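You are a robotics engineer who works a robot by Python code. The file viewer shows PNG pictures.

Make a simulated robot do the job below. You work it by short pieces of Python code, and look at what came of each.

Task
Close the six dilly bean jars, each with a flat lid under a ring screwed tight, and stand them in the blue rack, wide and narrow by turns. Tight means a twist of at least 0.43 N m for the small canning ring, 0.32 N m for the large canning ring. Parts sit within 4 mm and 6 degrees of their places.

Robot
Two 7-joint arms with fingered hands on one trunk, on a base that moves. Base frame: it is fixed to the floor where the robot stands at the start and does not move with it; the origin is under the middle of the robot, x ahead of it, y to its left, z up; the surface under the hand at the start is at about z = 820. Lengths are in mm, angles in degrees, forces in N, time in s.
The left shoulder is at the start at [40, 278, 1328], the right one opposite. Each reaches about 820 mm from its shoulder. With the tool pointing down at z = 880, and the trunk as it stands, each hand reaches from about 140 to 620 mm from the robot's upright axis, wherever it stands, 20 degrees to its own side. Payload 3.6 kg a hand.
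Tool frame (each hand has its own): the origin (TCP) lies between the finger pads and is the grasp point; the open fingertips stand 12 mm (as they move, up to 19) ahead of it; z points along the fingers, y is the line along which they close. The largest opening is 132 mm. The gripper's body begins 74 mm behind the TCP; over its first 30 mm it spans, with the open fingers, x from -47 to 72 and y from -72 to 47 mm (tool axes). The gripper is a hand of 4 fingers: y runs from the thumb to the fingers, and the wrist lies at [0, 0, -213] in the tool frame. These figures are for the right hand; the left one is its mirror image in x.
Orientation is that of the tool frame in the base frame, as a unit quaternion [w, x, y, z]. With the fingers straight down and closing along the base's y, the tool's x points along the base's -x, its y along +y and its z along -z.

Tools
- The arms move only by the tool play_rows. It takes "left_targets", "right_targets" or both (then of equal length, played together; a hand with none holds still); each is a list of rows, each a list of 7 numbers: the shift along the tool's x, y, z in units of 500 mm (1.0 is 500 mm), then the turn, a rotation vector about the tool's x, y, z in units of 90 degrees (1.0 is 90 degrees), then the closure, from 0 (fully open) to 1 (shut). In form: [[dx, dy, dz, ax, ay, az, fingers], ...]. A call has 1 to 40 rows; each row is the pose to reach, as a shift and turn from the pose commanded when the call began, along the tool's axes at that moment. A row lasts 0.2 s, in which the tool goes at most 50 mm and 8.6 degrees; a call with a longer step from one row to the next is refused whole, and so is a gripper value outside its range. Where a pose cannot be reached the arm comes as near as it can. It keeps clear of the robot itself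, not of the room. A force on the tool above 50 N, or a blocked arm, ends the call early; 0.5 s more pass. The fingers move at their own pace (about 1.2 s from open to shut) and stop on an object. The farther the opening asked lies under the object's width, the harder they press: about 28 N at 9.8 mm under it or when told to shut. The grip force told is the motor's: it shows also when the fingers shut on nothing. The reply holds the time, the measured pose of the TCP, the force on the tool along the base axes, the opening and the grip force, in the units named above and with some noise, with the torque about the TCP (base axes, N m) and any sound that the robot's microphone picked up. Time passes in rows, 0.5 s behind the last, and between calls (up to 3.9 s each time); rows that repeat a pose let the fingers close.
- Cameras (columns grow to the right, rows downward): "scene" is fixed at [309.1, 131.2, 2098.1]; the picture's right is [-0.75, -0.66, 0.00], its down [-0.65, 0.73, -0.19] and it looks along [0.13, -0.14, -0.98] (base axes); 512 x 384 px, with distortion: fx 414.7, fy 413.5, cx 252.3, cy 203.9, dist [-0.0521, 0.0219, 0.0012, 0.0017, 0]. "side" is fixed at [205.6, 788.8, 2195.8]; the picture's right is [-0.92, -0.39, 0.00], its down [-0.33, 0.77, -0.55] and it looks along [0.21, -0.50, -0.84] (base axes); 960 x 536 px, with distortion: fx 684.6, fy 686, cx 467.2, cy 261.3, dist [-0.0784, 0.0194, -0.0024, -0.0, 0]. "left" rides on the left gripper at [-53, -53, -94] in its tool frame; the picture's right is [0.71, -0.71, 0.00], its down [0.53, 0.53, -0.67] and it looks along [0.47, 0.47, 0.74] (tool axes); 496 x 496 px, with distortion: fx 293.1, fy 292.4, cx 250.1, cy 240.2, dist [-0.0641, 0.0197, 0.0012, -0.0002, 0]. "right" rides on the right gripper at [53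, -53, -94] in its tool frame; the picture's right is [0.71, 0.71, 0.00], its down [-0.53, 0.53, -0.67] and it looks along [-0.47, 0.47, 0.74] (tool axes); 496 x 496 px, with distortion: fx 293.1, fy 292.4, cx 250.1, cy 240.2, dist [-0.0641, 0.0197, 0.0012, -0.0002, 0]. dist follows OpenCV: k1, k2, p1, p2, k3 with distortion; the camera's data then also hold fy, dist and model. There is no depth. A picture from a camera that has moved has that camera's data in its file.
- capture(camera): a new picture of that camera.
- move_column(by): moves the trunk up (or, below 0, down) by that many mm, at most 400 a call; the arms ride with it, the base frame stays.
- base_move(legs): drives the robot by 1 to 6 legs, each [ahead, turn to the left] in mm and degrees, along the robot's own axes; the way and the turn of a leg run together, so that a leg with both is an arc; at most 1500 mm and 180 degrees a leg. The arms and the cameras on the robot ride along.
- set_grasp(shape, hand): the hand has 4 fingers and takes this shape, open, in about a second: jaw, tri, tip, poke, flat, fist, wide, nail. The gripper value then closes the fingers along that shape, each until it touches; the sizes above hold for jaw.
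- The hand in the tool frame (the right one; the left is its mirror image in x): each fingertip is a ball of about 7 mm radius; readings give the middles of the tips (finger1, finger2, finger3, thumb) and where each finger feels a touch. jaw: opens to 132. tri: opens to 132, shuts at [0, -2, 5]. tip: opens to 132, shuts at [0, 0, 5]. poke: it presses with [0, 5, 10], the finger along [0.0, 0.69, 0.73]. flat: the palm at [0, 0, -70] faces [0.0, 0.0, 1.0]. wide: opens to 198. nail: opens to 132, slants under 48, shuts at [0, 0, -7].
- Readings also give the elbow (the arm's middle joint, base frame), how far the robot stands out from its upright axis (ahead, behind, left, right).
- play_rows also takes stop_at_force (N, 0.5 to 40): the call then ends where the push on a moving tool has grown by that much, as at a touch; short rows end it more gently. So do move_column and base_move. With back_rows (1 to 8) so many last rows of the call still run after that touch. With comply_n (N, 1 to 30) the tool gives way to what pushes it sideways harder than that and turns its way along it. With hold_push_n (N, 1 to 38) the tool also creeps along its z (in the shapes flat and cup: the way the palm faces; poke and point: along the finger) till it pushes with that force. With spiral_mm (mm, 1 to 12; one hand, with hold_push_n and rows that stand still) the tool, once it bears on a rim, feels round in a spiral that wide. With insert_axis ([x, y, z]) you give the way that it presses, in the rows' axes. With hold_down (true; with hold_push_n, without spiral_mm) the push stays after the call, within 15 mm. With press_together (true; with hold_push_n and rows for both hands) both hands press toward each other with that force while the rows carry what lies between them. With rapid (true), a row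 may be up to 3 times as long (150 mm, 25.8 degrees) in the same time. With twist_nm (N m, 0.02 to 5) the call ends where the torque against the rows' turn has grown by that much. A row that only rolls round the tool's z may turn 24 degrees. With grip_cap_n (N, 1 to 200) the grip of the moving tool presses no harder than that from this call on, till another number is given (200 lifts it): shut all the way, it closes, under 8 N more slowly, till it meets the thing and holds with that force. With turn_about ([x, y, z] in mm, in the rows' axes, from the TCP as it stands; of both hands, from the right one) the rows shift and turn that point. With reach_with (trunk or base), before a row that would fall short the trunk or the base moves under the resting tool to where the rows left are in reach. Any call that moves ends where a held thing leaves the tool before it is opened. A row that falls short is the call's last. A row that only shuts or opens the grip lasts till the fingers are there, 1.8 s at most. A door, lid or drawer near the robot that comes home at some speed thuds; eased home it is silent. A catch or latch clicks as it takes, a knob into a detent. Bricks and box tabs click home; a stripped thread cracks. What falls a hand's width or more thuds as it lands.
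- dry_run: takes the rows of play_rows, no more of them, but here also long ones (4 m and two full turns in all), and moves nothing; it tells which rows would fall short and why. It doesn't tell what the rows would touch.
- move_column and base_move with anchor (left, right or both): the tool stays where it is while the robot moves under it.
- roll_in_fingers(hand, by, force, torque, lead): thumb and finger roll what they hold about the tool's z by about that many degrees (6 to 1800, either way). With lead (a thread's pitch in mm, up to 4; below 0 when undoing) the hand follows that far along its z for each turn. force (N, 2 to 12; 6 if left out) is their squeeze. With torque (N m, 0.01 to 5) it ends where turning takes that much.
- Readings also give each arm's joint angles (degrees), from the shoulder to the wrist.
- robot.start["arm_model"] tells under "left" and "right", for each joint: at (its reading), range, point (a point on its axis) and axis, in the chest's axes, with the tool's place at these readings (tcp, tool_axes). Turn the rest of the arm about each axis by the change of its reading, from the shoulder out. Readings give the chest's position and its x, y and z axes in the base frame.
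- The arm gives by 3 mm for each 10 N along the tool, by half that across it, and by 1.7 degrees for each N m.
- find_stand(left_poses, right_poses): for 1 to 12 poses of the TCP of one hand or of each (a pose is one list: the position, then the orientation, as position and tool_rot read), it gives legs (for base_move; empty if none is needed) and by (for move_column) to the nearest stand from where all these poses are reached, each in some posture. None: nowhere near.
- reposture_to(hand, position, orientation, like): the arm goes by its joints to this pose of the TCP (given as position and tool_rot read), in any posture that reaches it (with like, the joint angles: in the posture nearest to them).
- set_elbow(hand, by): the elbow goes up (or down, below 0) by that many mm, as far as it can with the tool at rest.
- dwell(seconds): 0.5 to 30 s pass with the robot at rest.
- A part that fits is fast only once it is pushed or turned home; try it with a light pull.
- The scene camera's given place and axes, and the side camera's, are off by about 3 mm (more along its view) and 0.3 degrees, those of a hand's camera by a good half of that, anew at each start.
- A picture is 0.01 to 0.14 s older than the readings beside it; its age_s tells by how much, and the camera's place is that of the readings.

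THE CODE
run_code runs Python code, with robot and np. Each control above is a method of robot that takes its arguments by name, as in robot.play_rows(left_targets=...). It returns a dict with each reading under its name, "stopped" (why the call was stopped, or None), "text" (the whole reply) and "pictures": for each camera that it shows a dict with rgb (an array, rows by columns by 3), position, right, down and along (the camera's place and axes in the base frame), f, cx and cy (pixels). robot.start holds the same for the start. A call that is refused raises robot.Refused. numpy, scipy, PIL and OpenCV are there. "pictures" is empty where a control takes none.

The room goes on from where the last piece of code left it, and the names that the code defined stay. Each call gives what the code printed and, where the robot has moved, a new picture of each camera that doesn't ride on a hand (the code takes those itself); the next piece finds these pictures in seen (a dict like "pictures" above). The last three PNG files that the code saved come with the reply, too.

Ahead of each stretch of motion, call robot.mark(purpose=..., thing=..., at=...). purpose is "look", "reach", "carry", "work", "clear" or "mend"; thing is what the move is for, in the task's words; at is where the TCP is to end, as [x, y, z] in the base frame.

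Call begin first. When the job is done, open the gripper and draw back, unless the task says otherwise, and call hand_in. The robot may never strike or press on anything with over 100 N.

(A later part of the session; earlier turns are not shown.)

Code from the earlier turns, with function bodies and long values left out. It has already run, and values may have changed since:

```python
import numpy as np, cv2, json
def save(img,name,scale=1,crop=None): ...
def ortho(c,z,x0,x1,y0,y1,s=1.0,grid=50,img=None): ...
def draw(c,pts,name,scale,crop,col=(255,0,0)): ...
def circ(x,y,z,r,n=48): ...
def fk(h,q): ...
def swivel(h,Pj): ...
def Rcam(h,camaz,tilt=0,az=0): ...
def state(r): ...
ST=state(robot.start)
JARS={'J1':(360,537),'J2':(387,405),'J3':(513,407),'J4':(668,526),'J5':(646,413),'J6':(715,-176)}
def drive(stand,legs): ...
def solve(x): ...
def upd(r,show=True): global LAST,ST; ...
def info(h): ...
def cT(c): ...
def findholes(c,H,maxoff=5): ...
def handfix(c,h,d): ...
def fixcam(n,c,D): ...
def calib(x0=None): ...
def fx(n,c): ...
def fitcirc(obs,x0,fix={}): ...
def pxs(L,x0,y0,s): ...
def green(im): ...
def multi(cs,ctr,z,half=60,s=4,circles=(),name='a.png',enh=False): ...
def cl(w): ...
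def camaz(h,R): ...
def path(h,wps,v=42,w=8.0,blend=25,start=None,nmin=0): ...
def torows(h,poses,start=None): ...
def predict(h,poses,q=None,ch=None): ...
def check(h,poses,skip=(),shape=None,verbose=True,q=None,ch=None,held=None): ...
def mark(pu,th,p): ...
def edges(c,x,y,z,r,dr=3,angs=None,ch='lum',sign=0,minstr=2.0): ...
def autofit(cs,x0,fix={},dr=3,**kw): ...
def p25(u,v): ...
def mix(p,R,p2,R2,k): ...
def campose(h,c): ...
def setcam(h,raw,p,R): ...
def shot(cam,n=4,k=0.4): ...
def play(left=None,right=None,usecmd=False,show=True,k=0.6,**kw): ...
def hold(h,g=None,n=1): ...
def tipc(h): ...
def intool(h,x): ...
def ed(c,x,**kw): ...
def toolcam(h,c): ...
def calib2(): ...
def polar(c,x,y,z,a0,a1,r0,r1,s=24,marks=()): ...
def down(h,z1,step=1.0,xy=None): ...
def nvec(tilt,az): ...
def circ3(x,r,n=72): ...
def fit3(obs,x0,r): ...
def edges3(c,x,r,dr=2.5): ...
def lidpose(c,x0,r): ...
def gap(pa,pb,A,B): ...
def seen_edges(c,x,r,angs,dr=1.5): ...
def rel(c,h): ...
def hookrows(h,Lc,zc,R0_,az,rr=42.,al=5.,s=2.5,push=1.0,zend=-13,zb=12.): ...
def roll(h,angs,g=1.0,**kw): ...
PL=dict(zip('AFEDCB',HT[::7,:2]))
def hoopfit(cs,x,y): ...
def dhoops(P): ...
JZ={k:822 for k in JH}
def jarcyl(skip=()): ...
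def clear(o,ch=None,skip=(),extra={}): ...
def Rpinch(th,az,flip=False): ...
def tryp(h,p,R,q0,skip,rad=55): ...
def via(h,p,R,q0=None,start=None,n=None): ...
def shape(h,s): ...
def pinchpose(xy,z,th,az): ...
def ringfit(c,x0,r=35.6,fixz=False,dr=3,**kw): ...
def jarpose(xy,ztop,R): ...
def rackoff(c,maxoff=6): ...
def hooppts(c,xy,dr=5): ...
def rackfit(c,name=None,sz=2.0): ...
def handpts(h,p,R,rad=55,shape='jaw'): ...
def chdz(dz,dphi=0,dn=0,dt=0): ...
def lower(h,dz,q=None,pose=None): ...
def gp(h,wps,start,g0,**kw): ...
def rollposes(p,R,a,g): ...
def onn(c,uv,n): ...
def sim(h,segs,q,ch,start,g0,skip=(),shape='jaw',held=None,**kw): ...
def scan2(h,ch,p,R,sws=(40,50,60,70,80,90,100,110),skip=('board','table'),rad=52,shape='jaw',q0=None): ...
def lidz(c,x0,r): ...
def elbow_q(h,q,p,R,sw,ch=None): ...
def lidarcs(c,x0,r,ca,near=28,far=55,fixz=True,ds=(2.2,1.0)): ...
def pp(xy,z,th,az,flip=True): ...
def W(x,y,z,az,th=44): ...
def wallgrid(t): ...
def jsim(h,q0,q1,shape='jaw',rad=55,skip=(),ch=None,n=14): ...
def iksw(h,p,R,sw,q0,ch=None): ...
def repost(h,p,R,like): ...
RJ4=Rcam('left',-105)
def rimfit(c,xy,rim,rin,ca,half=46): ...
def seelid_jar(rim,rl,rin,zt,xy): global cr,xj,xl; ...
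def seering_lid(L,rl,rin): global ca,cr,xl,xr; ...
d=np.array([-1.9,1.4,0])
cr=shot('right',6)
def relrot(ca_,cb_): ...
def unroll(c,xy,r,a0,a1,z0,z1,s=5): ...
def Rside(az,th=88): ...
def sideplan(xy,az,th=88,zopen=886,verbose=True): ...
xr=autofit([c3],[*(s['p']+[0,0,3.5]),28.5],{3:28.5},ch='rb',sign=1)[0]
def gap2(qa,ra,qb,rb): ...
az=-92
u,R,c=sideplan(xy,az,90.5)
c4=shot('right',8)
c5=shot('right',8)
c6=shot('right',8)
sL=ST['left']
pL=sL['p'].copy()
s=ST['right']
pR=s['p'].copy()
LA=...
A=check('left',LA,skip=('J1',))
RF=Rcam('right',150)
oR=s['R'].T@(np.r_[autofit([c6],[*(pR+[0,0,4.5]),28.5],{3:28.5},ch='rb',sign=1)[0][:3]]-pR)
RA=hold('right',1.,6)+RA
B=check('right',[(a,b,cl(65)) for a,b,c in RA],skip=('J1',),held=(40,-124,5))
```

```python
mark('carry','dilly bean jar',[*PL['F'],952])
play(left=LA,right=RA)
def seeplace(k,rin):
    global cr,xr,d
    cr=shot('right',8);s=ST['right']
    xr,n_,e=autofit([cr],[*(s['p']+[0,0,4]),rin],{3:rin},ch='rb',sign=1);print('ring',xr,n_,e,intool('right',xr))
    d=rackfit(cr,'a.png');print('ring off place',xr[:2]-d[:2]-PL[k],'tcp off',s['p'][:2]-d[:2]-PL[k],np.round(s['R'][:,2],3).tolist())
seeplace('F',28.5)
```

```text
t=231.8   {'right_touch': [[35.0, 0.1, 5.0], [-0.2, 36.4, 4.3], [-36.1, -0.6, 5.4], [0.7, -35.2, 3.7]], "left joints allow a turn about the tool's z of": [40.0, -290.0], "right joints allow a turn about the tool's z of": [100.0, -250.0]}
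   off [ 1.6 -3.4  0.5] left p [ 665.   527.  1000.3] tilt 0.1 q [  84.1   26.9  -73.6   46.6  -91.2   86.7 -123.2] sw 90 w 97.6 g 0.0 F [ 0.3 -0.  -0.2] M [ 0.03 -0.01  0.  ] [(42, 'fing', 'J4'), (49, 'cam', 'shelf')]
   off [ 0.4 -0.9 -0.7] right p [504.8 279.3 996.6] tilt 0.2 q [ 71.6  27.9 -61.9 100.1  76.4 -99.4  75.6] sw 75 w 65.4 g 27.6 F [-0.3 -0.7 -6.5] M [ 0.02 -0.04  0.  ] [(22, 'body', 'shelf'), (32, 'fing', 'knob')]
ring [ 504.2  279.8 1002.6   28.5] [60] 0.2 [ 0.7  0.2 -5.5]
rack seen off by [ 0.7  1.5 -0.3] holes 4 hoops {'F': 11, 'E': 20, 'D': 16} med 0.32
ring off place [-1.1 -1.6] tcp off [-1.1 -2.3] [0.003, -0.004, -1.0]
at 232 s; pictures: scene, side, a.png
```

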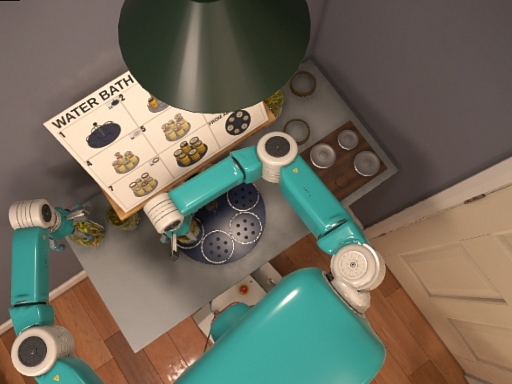

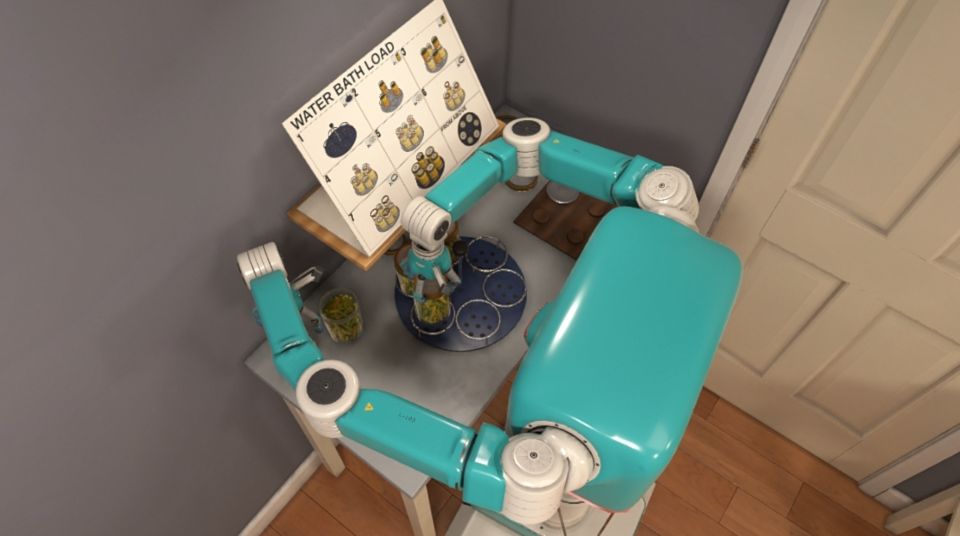

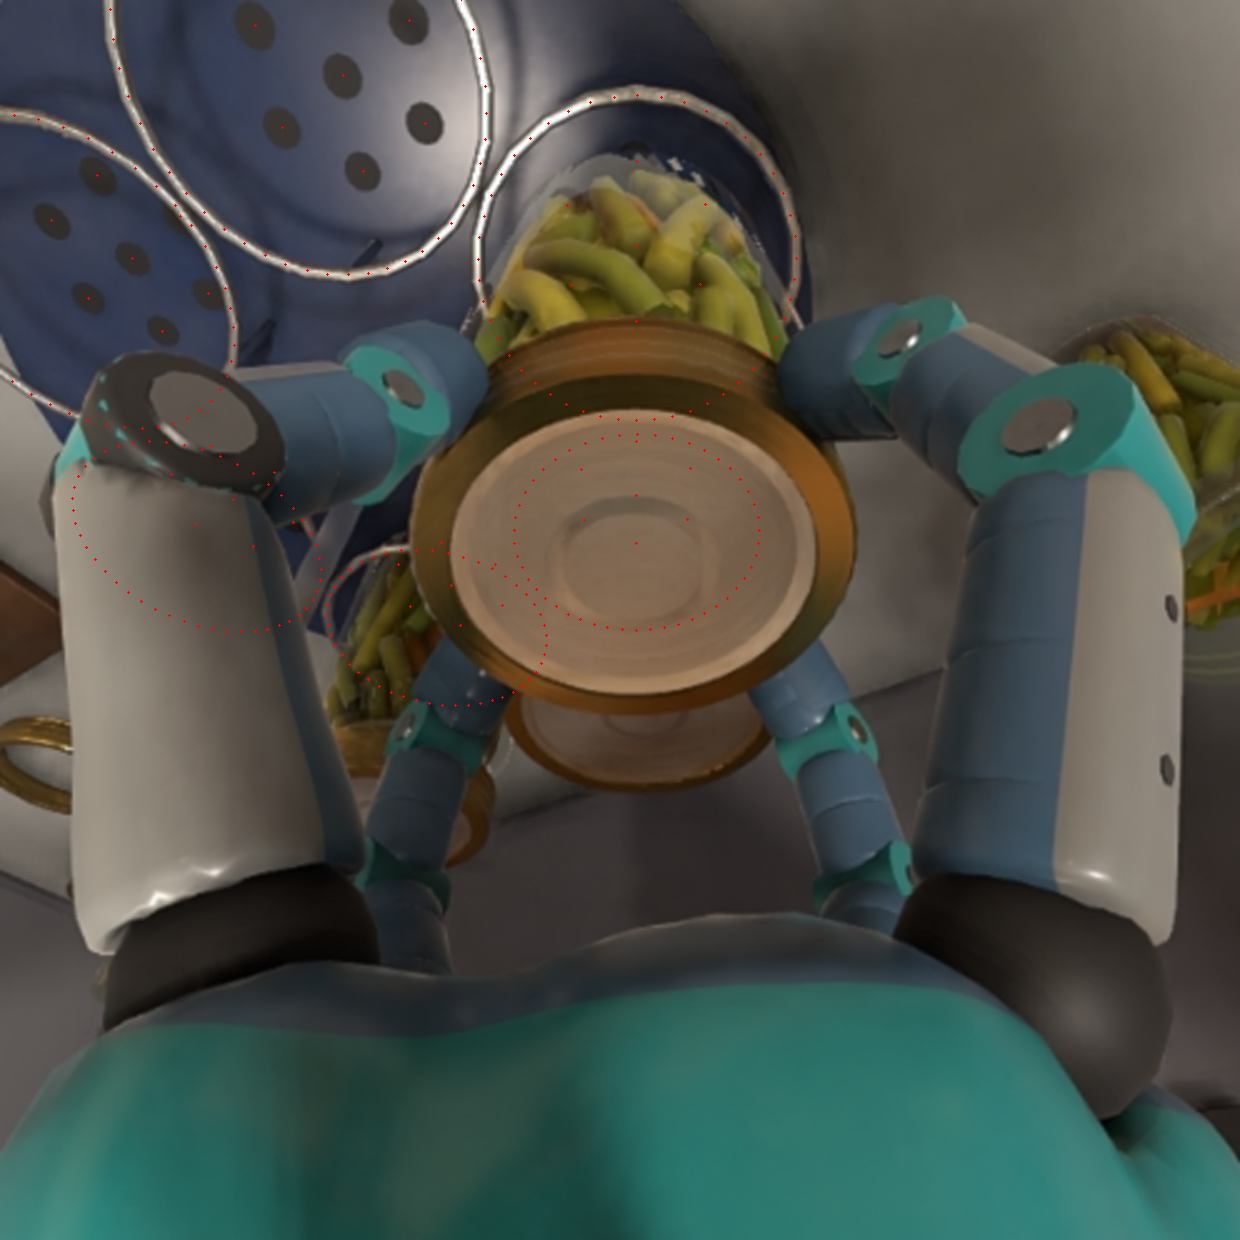

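```python
s=ST['right'];xy=s['p'][:2]+[1.1,1.8]
rows=[(np.r_[xy,z],RF,1.) for z in np.r_[np.arange(s['p'][2]-4,958,-5),np.arange(956,945,-1.3)]]
play(right=rows,stop_at_force=6)
seeplace('F',28.5)
```

```text
t=235.8 STOP: stopped in row 17 (right hand): the force on the tool changed by as much as was asked; the commanded pose now lies on the row's line, as far along as the tool got {'right_touch': [[35.9, 0.9, 4.8], [-0.8, 35.7, 4.6], [-35.1, 0.2, 4.8], [-0.6, -34.5, 4.3]], "right joints allow a turn about the tool's z of": [110.0, -240.0], 'stopped in row 17 (right hand)': "the force on the tool changed by as much as was asked; the commanded pose now lies on the row's line, as far along as the tool got"}
   off [0.5 0.4 5.2] right p [505.9 281.2 950.8] tilt 0.3 q [ 67.6  26.5 -65.   97.5  72.  -95.3  73.5] sw 74 w 65.4 g 28.1 F [-0.4  0.5 -6.3] M [ 0.03 -0.    0.03] [(26, 'fore0', 'shelf'), (28, 'fing', 'J2')]
ring [505.5 281.8 956.4  28.5] [60] 0.0 [ 0.5  0.3 -5.3]
rack seen off by [ 1.1  0.7 -1.2] holes 4 hoops {'E': 17, 'D': 6} med 0.15
ring off place [-0.2  1.2] tcp off [-0.4  0.6] [-0.005, 0.001, -1.0]
at 236 s; pictures: scene, side, a.png
```

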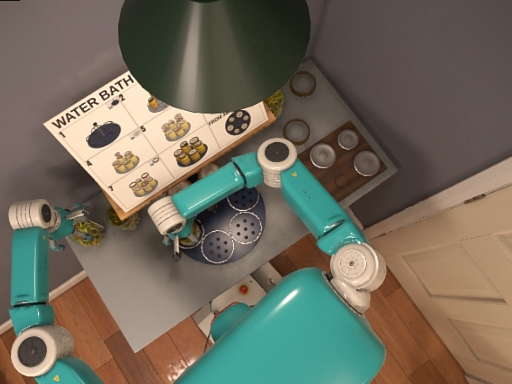

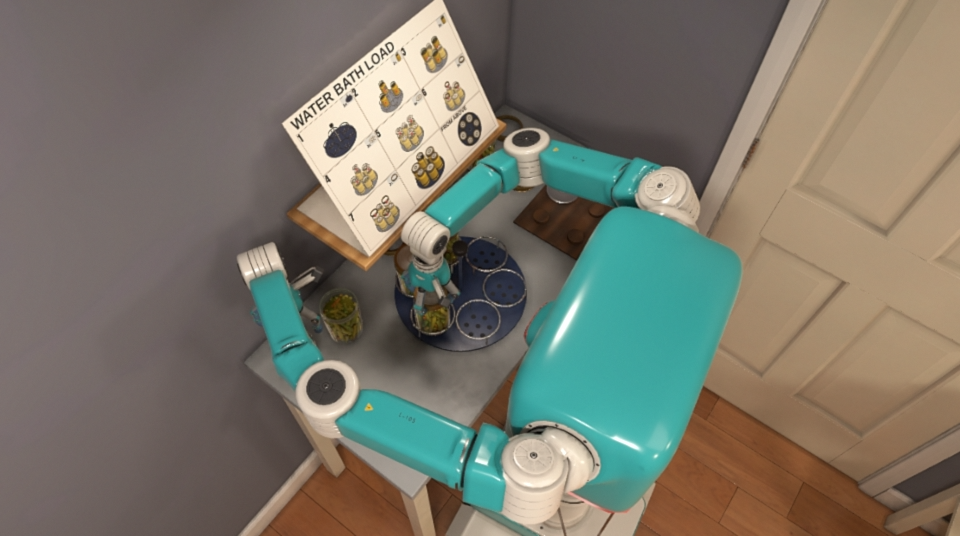

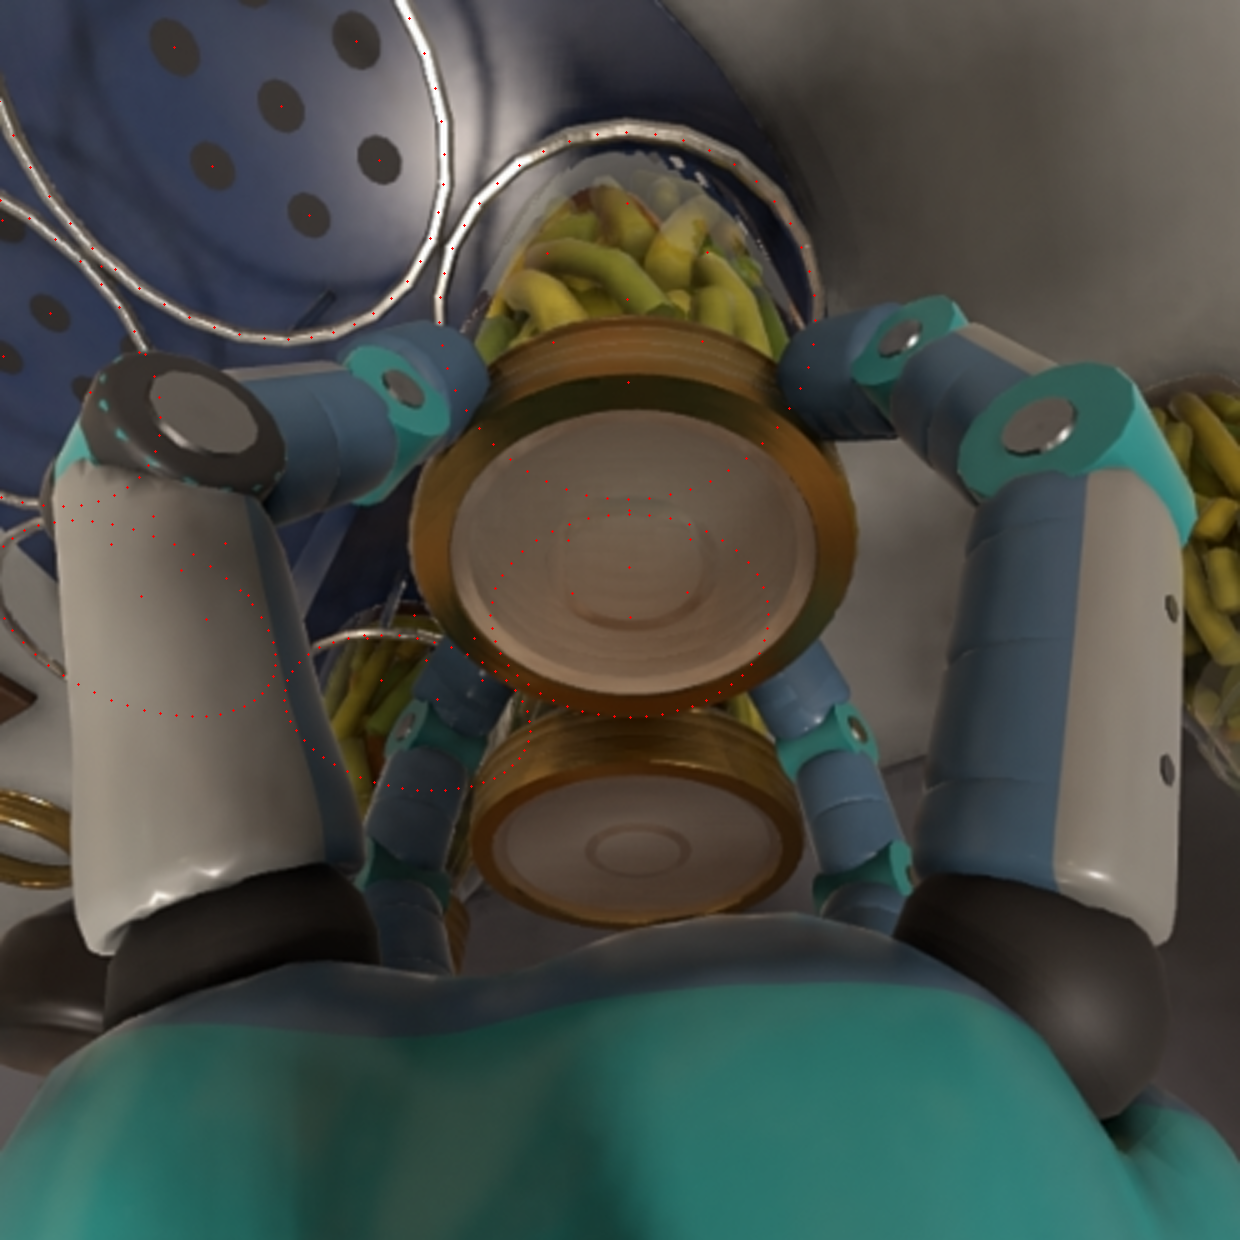

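```python
s=ST['right'];p=s['p']+[0,-.7,-2];JARS['J1']=tuple(PL['F']);JZ['J1']=830
Rr=Rcam('right',180)
V0=[(p,RF,1.),(p,RF,cl(72)),(p+[0,0,.5],RF,cl(80))]
V1=gp('right',[(p+[0,0,36],RF,None),([440,250,988],RF,None),([400,170,985],Rcam('right',155),None),([435,30,980],Rcam('right',163),None),([510,-140,985],Rcam('right',172),cl(100)),([620,-178,988],Rr,None),([710,-176,988],Rr,None)],V0[-1][:2],cl(80),blend=16)
B=check('right',V0+V1,skip=('J1',));check('right',V1[2:],q=B[4][0])
print(np.array([np.r_[x,swivel('right',fk('right',x)[2])] for x,_ in B]).round()[::3])
sim('right',[([715,-176,934],Rr,cl(100))],B[-1][0],ST['ch'],V1[-1][:2],cl(100),skip=('J6',));
W3=np.array([418.,-5])
for z in(990,937): print(z,scan2('right',ST['ch'],np.r_[W3,z],Rcam('right',200),skip=('board',)))
cC=shot('scene',6);cS=shot('side',6)
im=np.hstack([ortho(c,826,340,540,-100,100,4,grid=0) for c in(cS,)])
for X in np.vstack([circ(*W3,826,43,90),circ(504.9,179.1,826,152,400),[[n,-58,826] for n in range(340,522,3)]]): cv2.circle(im,(int((100-X[1])*4),int((540-X[0])*4)),1,(255,0,0),-1)
save(im,'a.png')
```

```text
right 22 rows; end q [ 63.   61.2 -54.6  48.   82.6 -88.5 -38.8] sw 84 lim 6 err 0.000 [(14, ('fing', 'knob'), 4), (21, ('fing', 'wallB'), 21), (24, ('fing', 'J2'), 2), (26, ('body', 'wallB'), 21), (26, ('fore0', 'shelf'), 0)]
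right 17 rows; end q [ 63.   61.2 -54.6  48.   82.6 -88.5 -38.8] sw 84 lim 6 err 0.000 [(17, ('fing', 'J1'), 0), (21, ('fing', 'wallB'), 16), (25, ('fing', 'knob'), 0), (26, ('body', 'wallB'), 16), (31, ('wrist', 'wallB'), 16)]
[[  67.   27.  -65.   97.   72.  -95.   73.   75.]
 [  69.   27.  -64.   99.   73.  -97.   74.   75.]
 [  63.   38.  -62.  125.   76. -101.   86.   74.]
 [  54.   61.  -57.  138.   78.  -95.   68.   82.]
 [  44.   85.  -51.  132.   83.  -82.   36.   95.]
 [  39.   95.  -50.  115.   91.  -75.    3.  104.]
 [  49.   79.  -51.   82.   89.  -85.  -23.   92.]
 [  63.   61.  -55.   48.   83.  -89.  -39.   84.]]
right 3 rows; end q [ 60.5  55.8 -55.6  40.3  81.5 -82.9 -42.4] sw 84 lim 28 err 0.000 [(16, ('fing', 'wallB'), 2), (21, ('body', 'wallB'), 2), (28, ('wrist', 'wallB'), 2), (57, ('fore', 'wallB'), 2), (61, ('wrist', 'shelf'), 2)]
990 40:120(elb-table)L6=-19 50:111(elb-wallR)L6=-10 60:86(elb-wallR)L6=-1 70:70(elb-wallR)L4=3 80:64(elb-wallR)L4=3 90:65(upp-wallR)L4=3 100:65(elb-wallR)L4=2 110:71(elb-wallR)L4=1
937 40:105(wri-shelf)L6=-12 50:105(wri-shelf)L6=-4 60:90(elb-wallR)L6=3 70:74(elb-wallR) 80:67(elb-wallR) 90:68(upp-wallR)L4=5 100:67(elb-wallR)L4=5 110:73(elb-wallR)L4=5
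at 236 s; pictures: a.png
```

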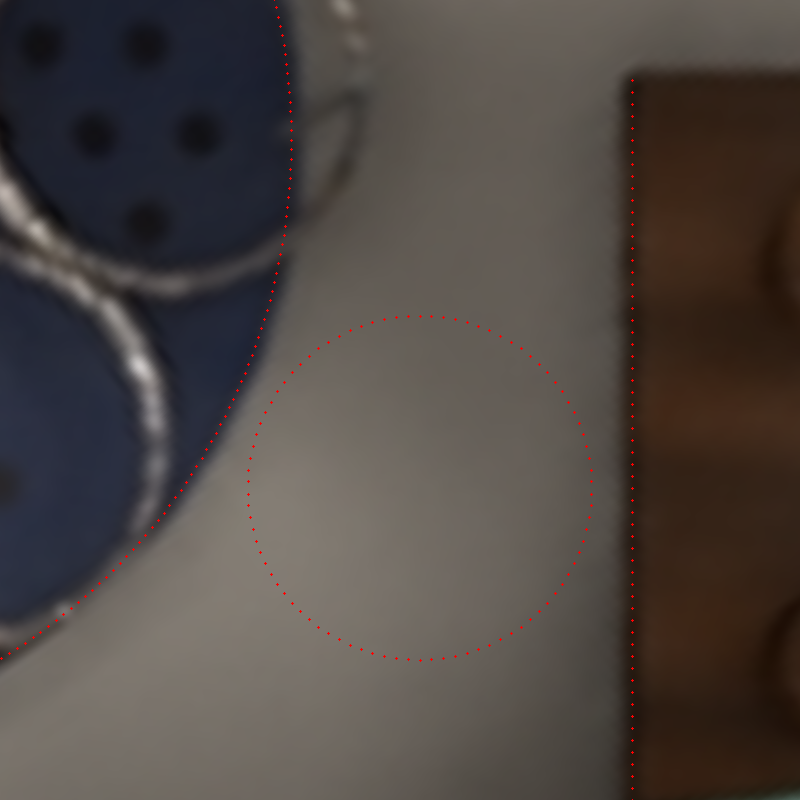

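```python
V1=gp('right',[(p+[0,0,36],RF,None),([435,272,988],RF,None),([398,175,985],Rcam('right',155),None),([435,30,980],Rcam('right',163),None),([510,-140,985],Rcam('right',172),cl(100)),([620,-178,988],Rr,None),([708,-176,988],Rr,None)],V0[-1][:2],cl(80),blend=13)
B=check('right',V0+V1,skip=('J1',))
mark('clear','dilly bean jar',p+[0,0,36])
play(right=V0+V1[:1])
seeplace('F',28.5)
```

```text
right 22 rows; end q [ 62.6  61.7 -54.5  49.1  82.8 -88.5 -38.3] sw 84 lim 6 err 0.000 [(23, ('fing', 'knob'), 4), (23, ('fing', 'wallB'), 21), (24, ('fing', 'J2'), 2), (26, ('fore0', 'shelf'), 0), (28, ('body', 'wallB'), 21)]
t=237.7   {"right joints allow a turn about the tool's z of": [100.0, -250.0]}
   off [-0.9  0.3  0.3] right p [504.1 280.6 968.8] tilt 0.1 q [ 69.   26.9 -63.8  98.8  73.3 -97.   74. ] sw 74 w 79.2 g 0.1 F [-0.5  0.3  0. ] M [0.01 0.02 0.  ] [(2, 'fing', 'J1'), (26, 'fing', 'knob')]
ring [501.6 280.4 972.7  28.5] [24] 1.9 [ 0.7 -1.9 -3.7]
rack seen off by [ 0.1  0.1 -0.8] holes 4 hoops {'F': 9, 'E': 15, 'D': 7, 'B': 4} med 0.31
ring off place [-3.2  0.4] tcp off [-1.1  0.1] [0.003, -0.001, -1.0]
at 238 s; pictures: scene, side, a.png
```

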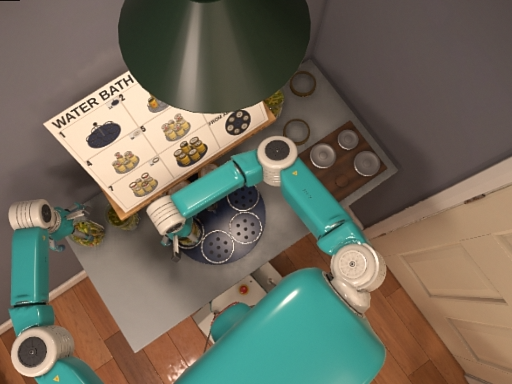

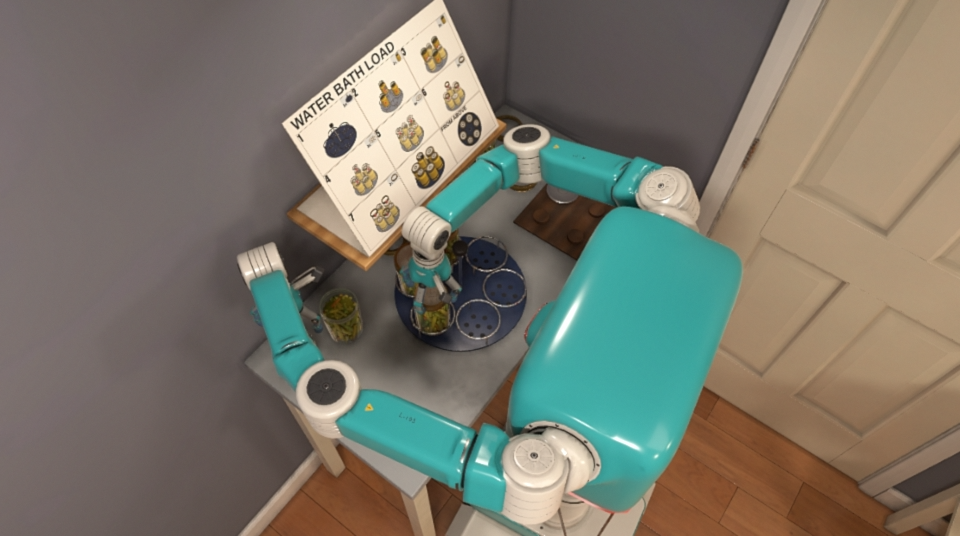

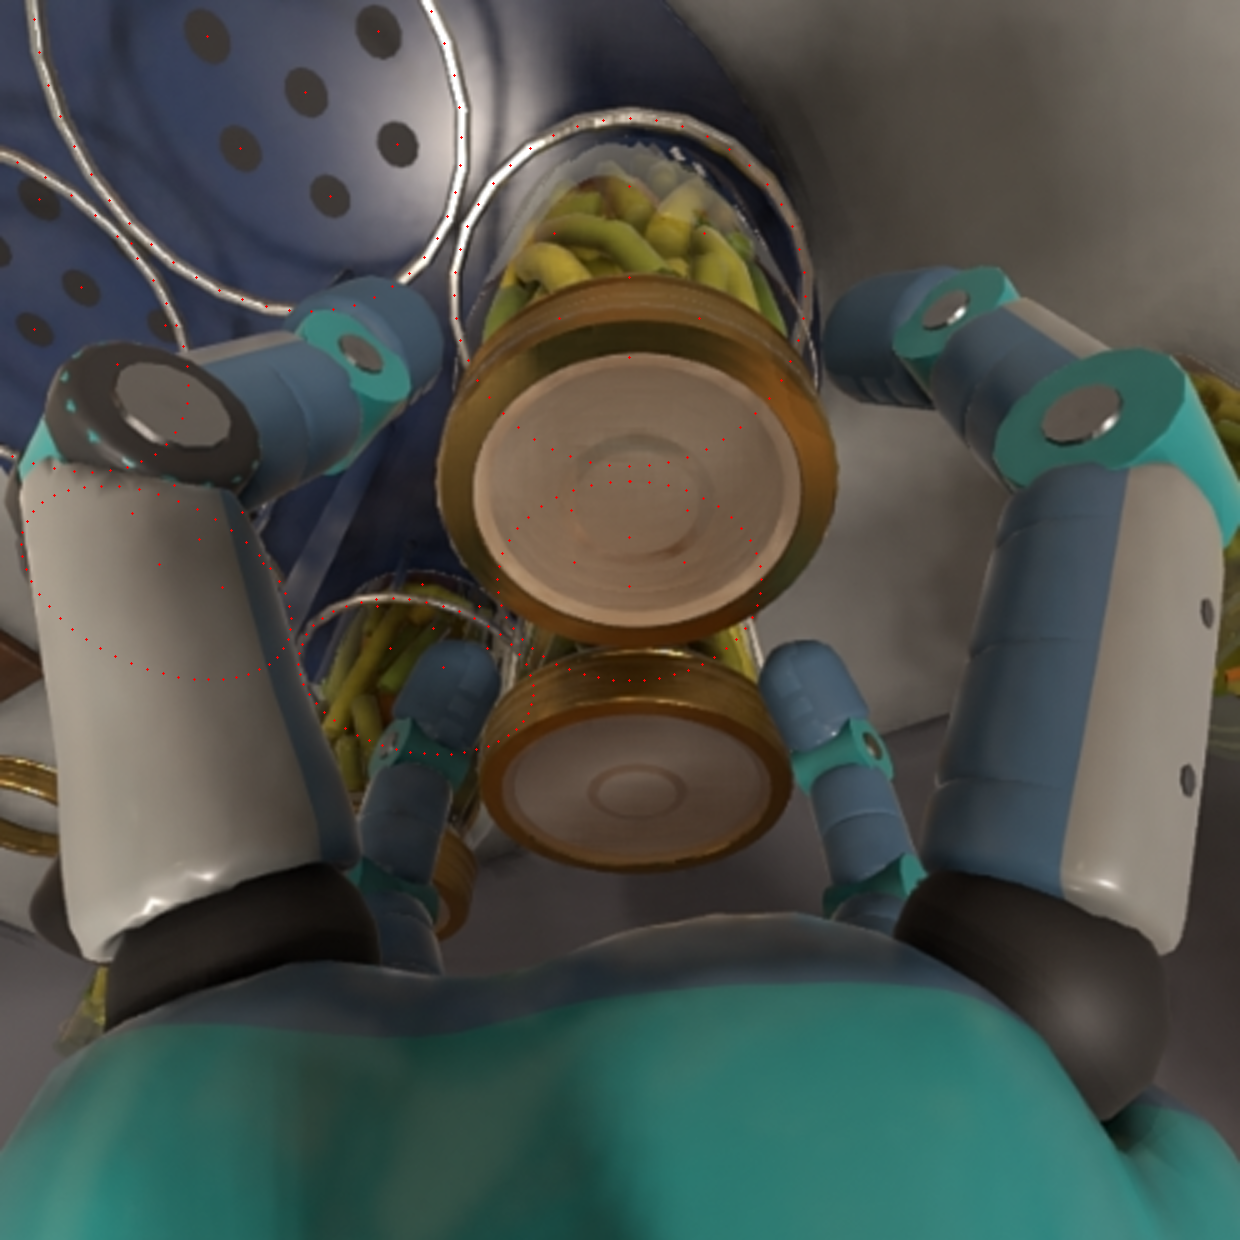

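```python
xr,n_,e=autofit([cr],[*PL['F'],956.5,28.5],{3:28.5},ch='rb',sign=1);print(xr,n_,e,xr[:2]-d[:2]-PL['F'])
s=ST['right']
V1=path('right',[(np.r_[s['p'][:2],988],RF,None),([435,272,988],RF,None),([398,175,985],Rcam('right',155),None),([435,30,980],Rcam('right',163),None),([510,-140,985],Rcam('right',172),cl(100)),([620,-178,988],Rr,None),([706,-176,988],Rr,None)],blend=12)
B=check('right',V1);print(np.array([a for a,b,c in V1])[:3])
mark('reach','dilly bean jar',[713,-176,934])
play(right=V1)
cr=shot('right',8);ca=camaz('right',ST['right']['R'])
xj=rimfit(cr,[713,-176],937,37.3,ca,55)
draw(cr,np.vstack([circ(*xj),circ(xj[0],xj[1],937,41.5)]),'a.png',2,(0,0,496,496));save(polar(cr,xj[0],xj[1],937,ca-180,ca+180,30,50),'b.png')
```

```text
[503.8 281.7 957.   28.5] [60] 0.0 [-0.9  1.7]
right 19 rows; end q [ 62.1  62.3 -54.2  50.4  82.8 -88.6 -37.7] sw 84 lim 6 err 0.000 [(15, ('fing', 'J1'), 0), (23, ('fing', 'knob'), 0), (25, ('fing', 'wallB'), 18), (30, ('body', 'wallB'), 18), (34, ('fing', 'J6'), 16)]
[[496.4 279.3 985.2]
 [459.9 274.9 988. ]
 [428.3 253.7 987.4]]
t=241.9   {"right joints allow a turn about the tool's z of": [210.0, -130.0]}
   off [ 0.7  0.5 -0.8] right p [ 706.4 -175.7  987.5] tilt 0.1 q [ 63.4  63.3 -58.   51.2  85.6 -87.1 -37.3] sw 87 w 98.4 g 0.1 F [ 0.1 -0.3  0.4] M [-0.06 -0.    0.01] [(26, 'fing', 'wallB'), (31, 'body', 'wallB')]
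rim [ 714.7 -179.   937.    37.3] 16 med 0.65
at 242 s; pictures: scene, side, a.png, b.png
```

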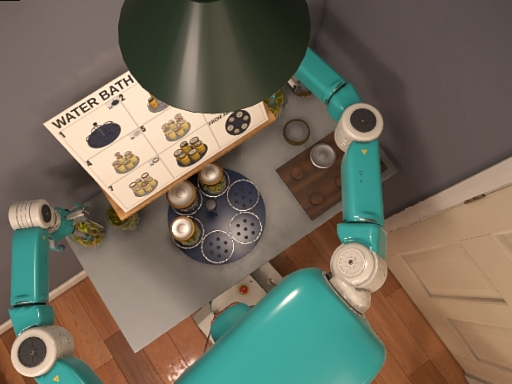

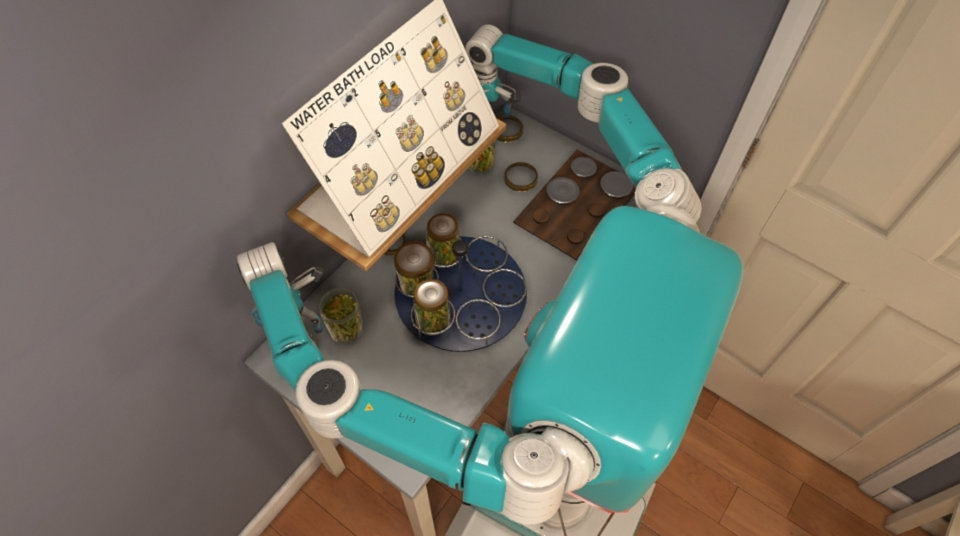

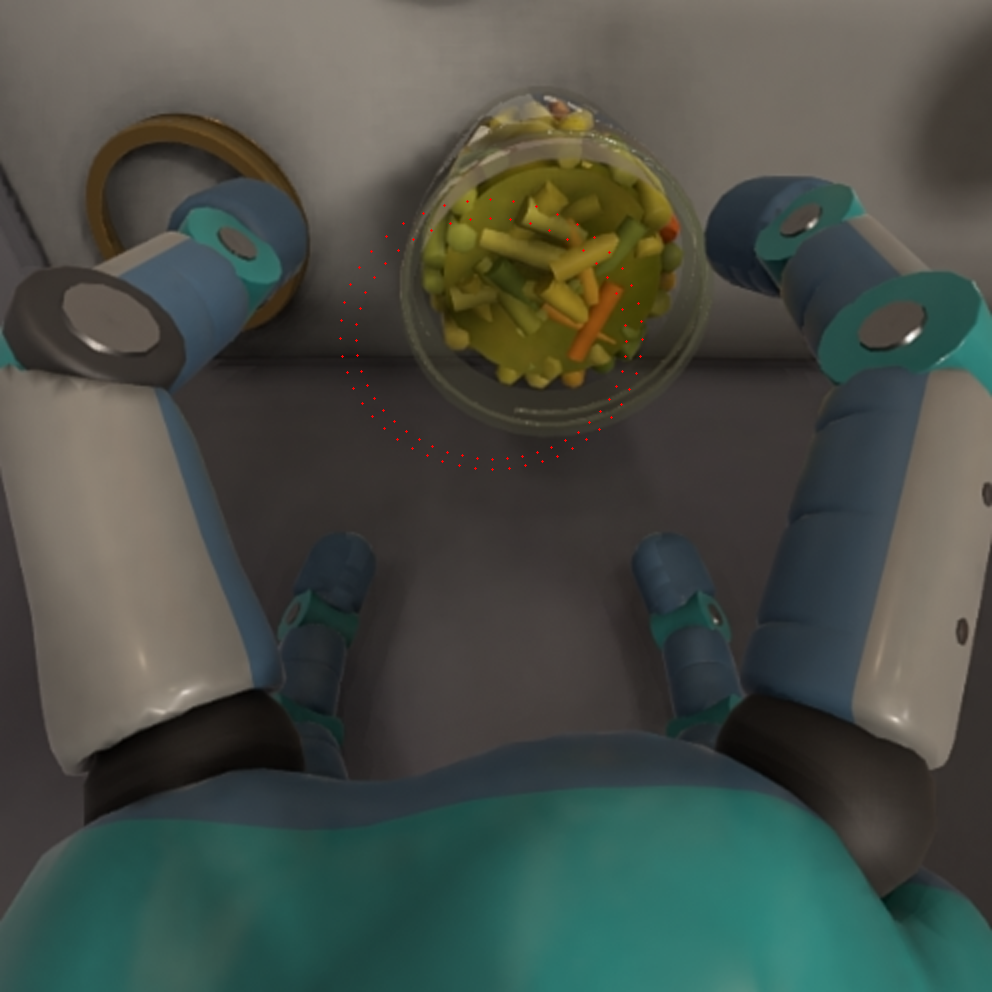

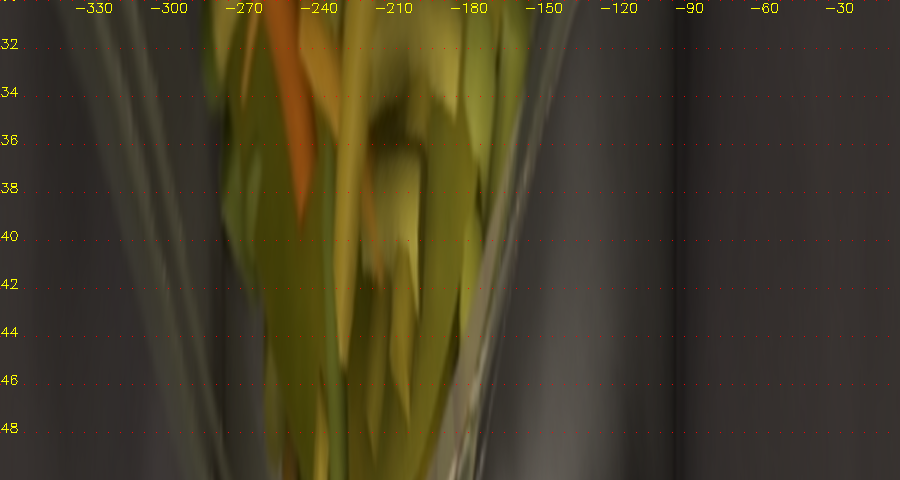

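```python
pts=pxs([(402,290),(712,275),(550,437),(440,385),(670,380)],0,0,2)
x0,e=fitcirc([(cr,pts)],[703,-160,937,41],{2:937});print(x0,e)
xj=rimfit(cr,x0[:2],937,37.3,ca,50)
draw(cr,np.vstack([circ(*xj),circ(xj[0],xj[1],937,41.5)]),'a.png',4,(170,30,390,240));save(polar(cr,xj[0],xj[1],937,ca-180,ca+180,30,50),'b.png')
xc,n_,e=autofit([cr],[713,-303.5,838,35.6],{2:838,3:35.6},ch='rb',sign=1,dr=4,angs=np.arange(150,290,5));print('corner',xc,n_,e)
```

```text
[ 701.6 -161.7  937.    40.3] [ 0.4  0.2  2.2 -1.6 -0.7  0. ]
rim [ 701.6 -161.9  937.    37.3] 34 med 0.25
corner [ 715.2 -302.7  838.    35.6] [24] 0.2
at 242 s; pictures: a.png, b.png
```

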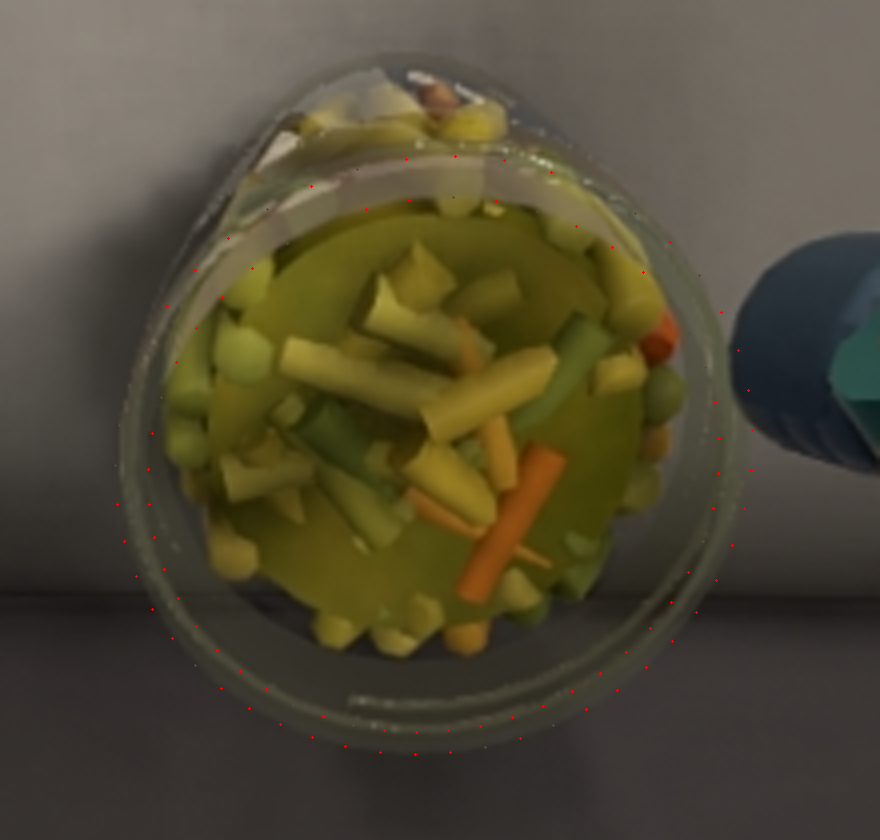

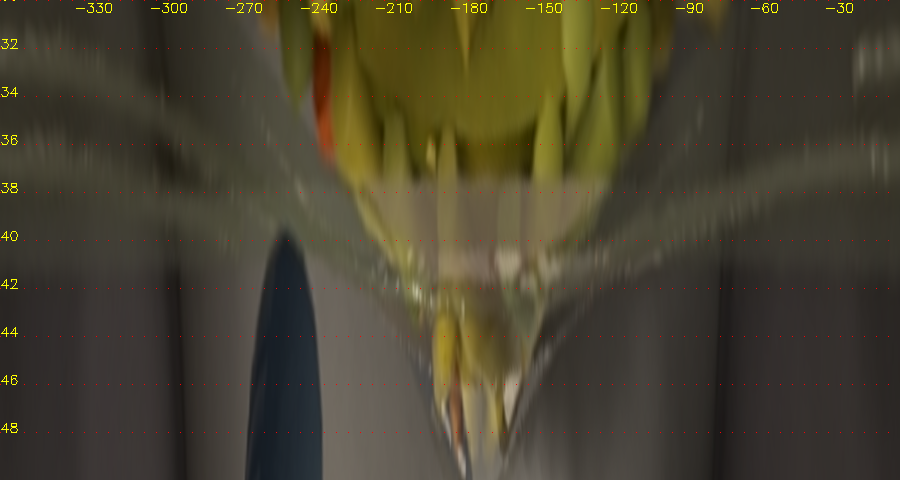

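```python
JARS['J6']=tuple(xj[:2]);pg=np.r_[xj[:2],933.5]
V2=path('right',[(pg+[0,0,30],Rr,None),(pg,Rr,cl(97))],v=14,blend=5);B=check('right',V2,skip=('J6',))
play(right=V2)
cr=shot('right',6);x2=rimfit(cr,xj[:2],937,37.3,ca,35);print(intool('right',x2))
draw(cr,np.vstack([circ(*x2)]),'a.png',2,(0,0,496,496))
```

```text
right 6 rows; end q [ 59.1  59.9 -58.9  50.9  84.5 -81.6 -35.6] sw 89 lim 28 err 0.000 [(26, ('fing', 'wallB'), 0), (31, ('body', 'wallB'), 0), (35, ('wrist', 'wallB'), 0), (44, ('wrist', 'shelf'), 5), (49, ('body', 'shelf'), 4)]
t=243.5   {"right joints allow a turn about the tool's z of": [210.0, -130.0]}
   off [ 0.8 -0.4 -0.9] right p [ 702.1 -162.1  933. ] tilt 0.2 q [ 58.8  59.9 -58.1  51.   84.1 -82.1 -35.4] sw 88 w 97.9 g 0.1 F [ 0.2 -0.1  0.3] M [-0.02 -0.    0.06] [(5, 'fing', 'J6'), (31, 'fing', 'wallB')]
rim [ 702.  -161.9  937.    37.3] 24 med 0.10
[ 0.2  0.2 -4.5]
at 244 s; pictures: scene, side, a.png
```

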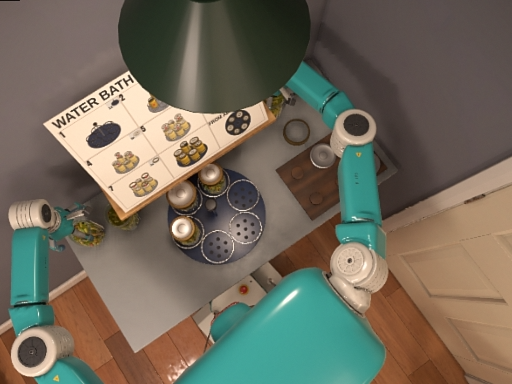

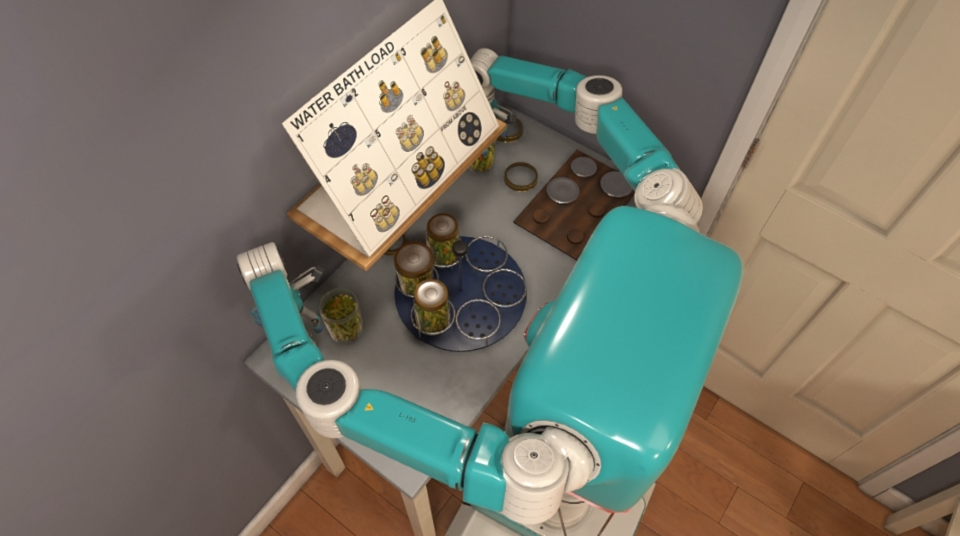

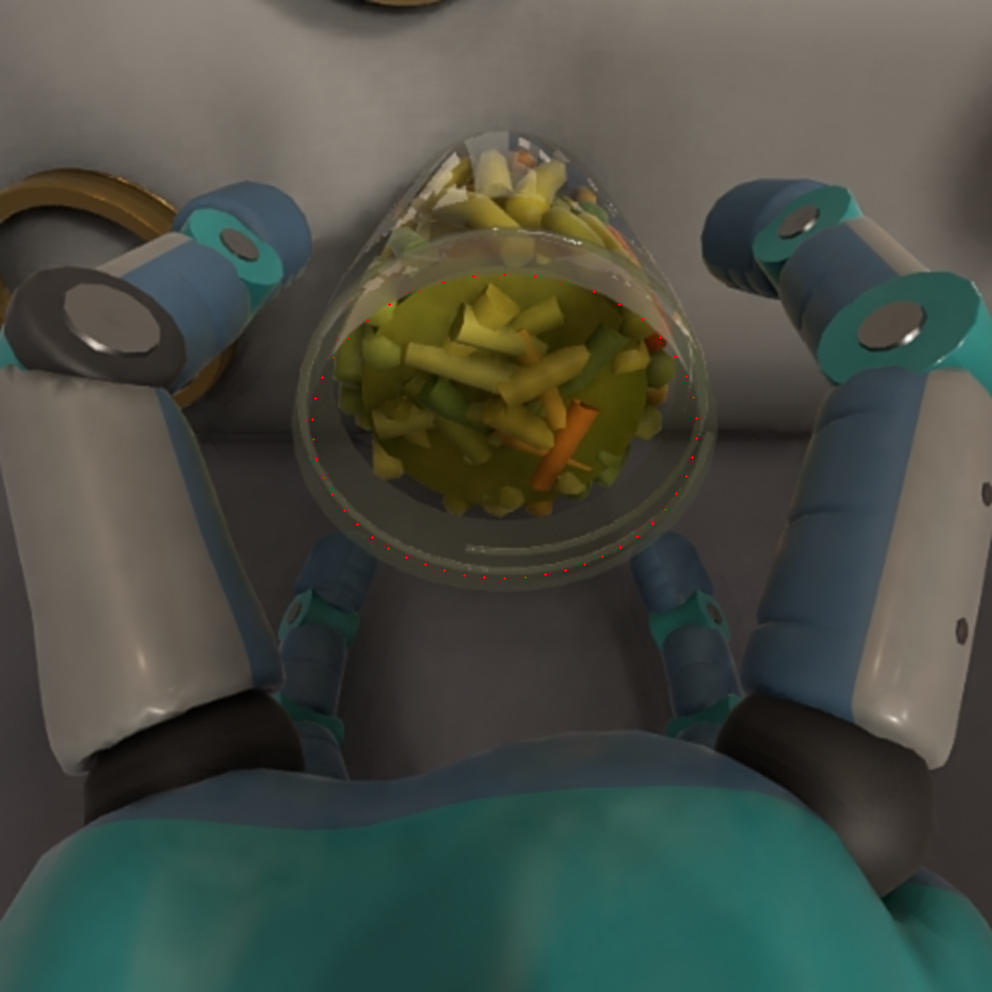

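```python
p=ST['right']['p'].copy()
play(right=[(p,Rr,cl(88)),(p,Rr,1.),(p,Rr,1.)],grip_cap_n=200)
assert all(t is not None for t in LAST['right_touch'])
W3=np.array([425.,-7]);p=ST['right']['p'].copy()
V3=path('right',[(p+[0,0,42],Rr,1.),([590,-170,p[2]+42],Rr,1.),([490,-120,p[2]+42],Rr,1.),([*W3,p[2]+42],Rr,1.),([*W3,p[2]+16],Rr,1.)],v=24,blend=10)
B=check('right',[(a,b,cl(78)) for a,b,c in V3],skip=('J6',),held=(43,-111,5));print(np.array([a for a,b,c in V3])[[0,1,2,3,-4,-3,-2,-1]])
```

```text
t=245.2   {'left_mean force': [-0.29, -0.24, 0.55], 'right_mean force': [0.79, 0.01, 0.12], 'right_touch': [[41.9, -1.1, 4.7], [0.4, 37.9, 5.5], [-38.3, -1.2, 5.4], [0.5, -42.7, 5.3]], "right joints allow a turn about the tool's z of": [210.0, -130.0]}
   off [0.1 0.5 0.6] right p [ 702.1 -161.8  932.9] tilt 0.2 q [ 58.5  60.2 -57.9  51.6  84.1 -81.5 -35.6] sw 88 w 74.5 g 28.3 F [ 1.4 -0.1 -0.1] M [-0.03  0.03  0.01] [(-6, 'fing', 'J6'), (34, 'fing', 'wallB')]
right 19 rows; end q [ 41.1  82.4 -56.1 137.8  75.4 -79.8  28.6] sw 96 lim 6 err 0.000 [(15, ('held', 'board'), 18), (25, ('held', 'rL589'), 3), (27, ('held', 'hoops'), 16), (33, ('fing', 'wallB'), 0), (34, ('body', 'wallB'), 0)]
[[ 702.1 -161.8  943.5]
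 [ 701.2 -161.9  964.6]
 [ 682.8 -163.2  974.8]
 [ 659.6 -164.9  974.9]
 [ 440.2  -33.4  974.9]
 [ 428.6  -13.3  973.1]
 [ 425.1   -7.1  957.8]
 [ 425.    -7.   948.9]]
at 245 s; pictures: scene, side
```

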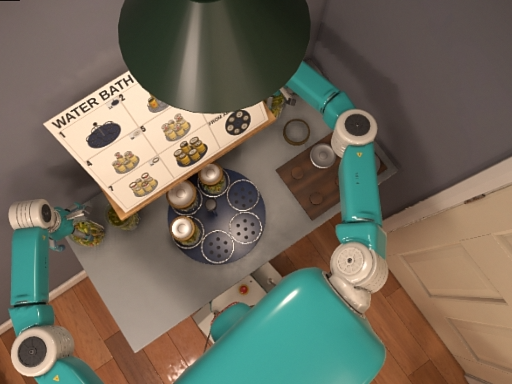

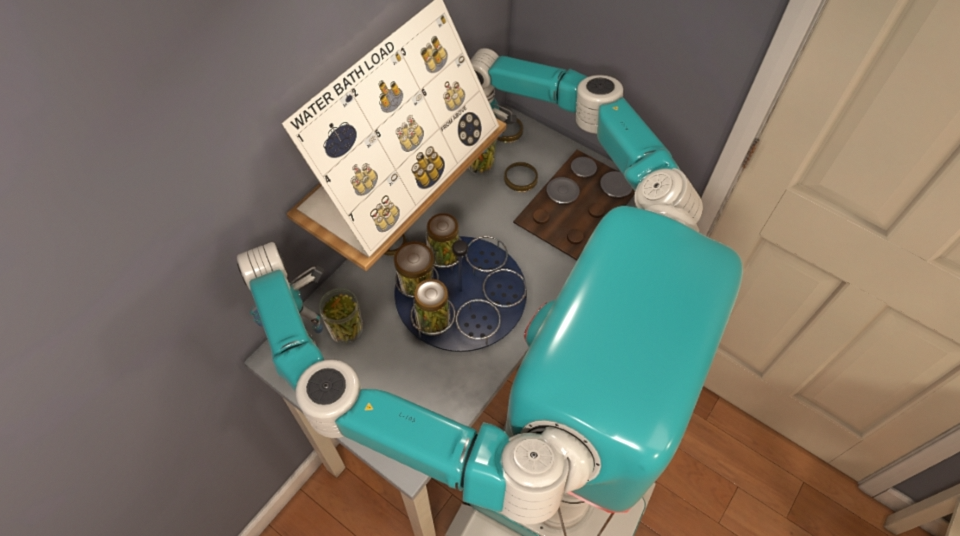

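```python
cpre=cr;cr=shot('right',8);x3=rimfit(cr,xj[:2],937,37.3,ca,25);print(intool('right',x3),ST['right']['tips'])
save(np.vstack([polar(c,x_[0],x_[1],937,ca-180,ca+180,32,48) for c,x_ in((cpre,x2),(cr,x3))]),'b.png')
draw(cr,np.vstack([circ(*x3)]),'a.png',3,(110,80,400,330))
```

```text
rim [ 699.9 -161.4  937.    37.3] 17 med 0.20
[ 1.8 -1.9 -4.8] [[ 44.7   0.1   4.6]
 [  0.1  40.8   5. ]
 [-40.3  -0.3   5. ]
 [ -0.4 -46.1   5.6]]
at 245 s; pictures: b.png, a.png
```

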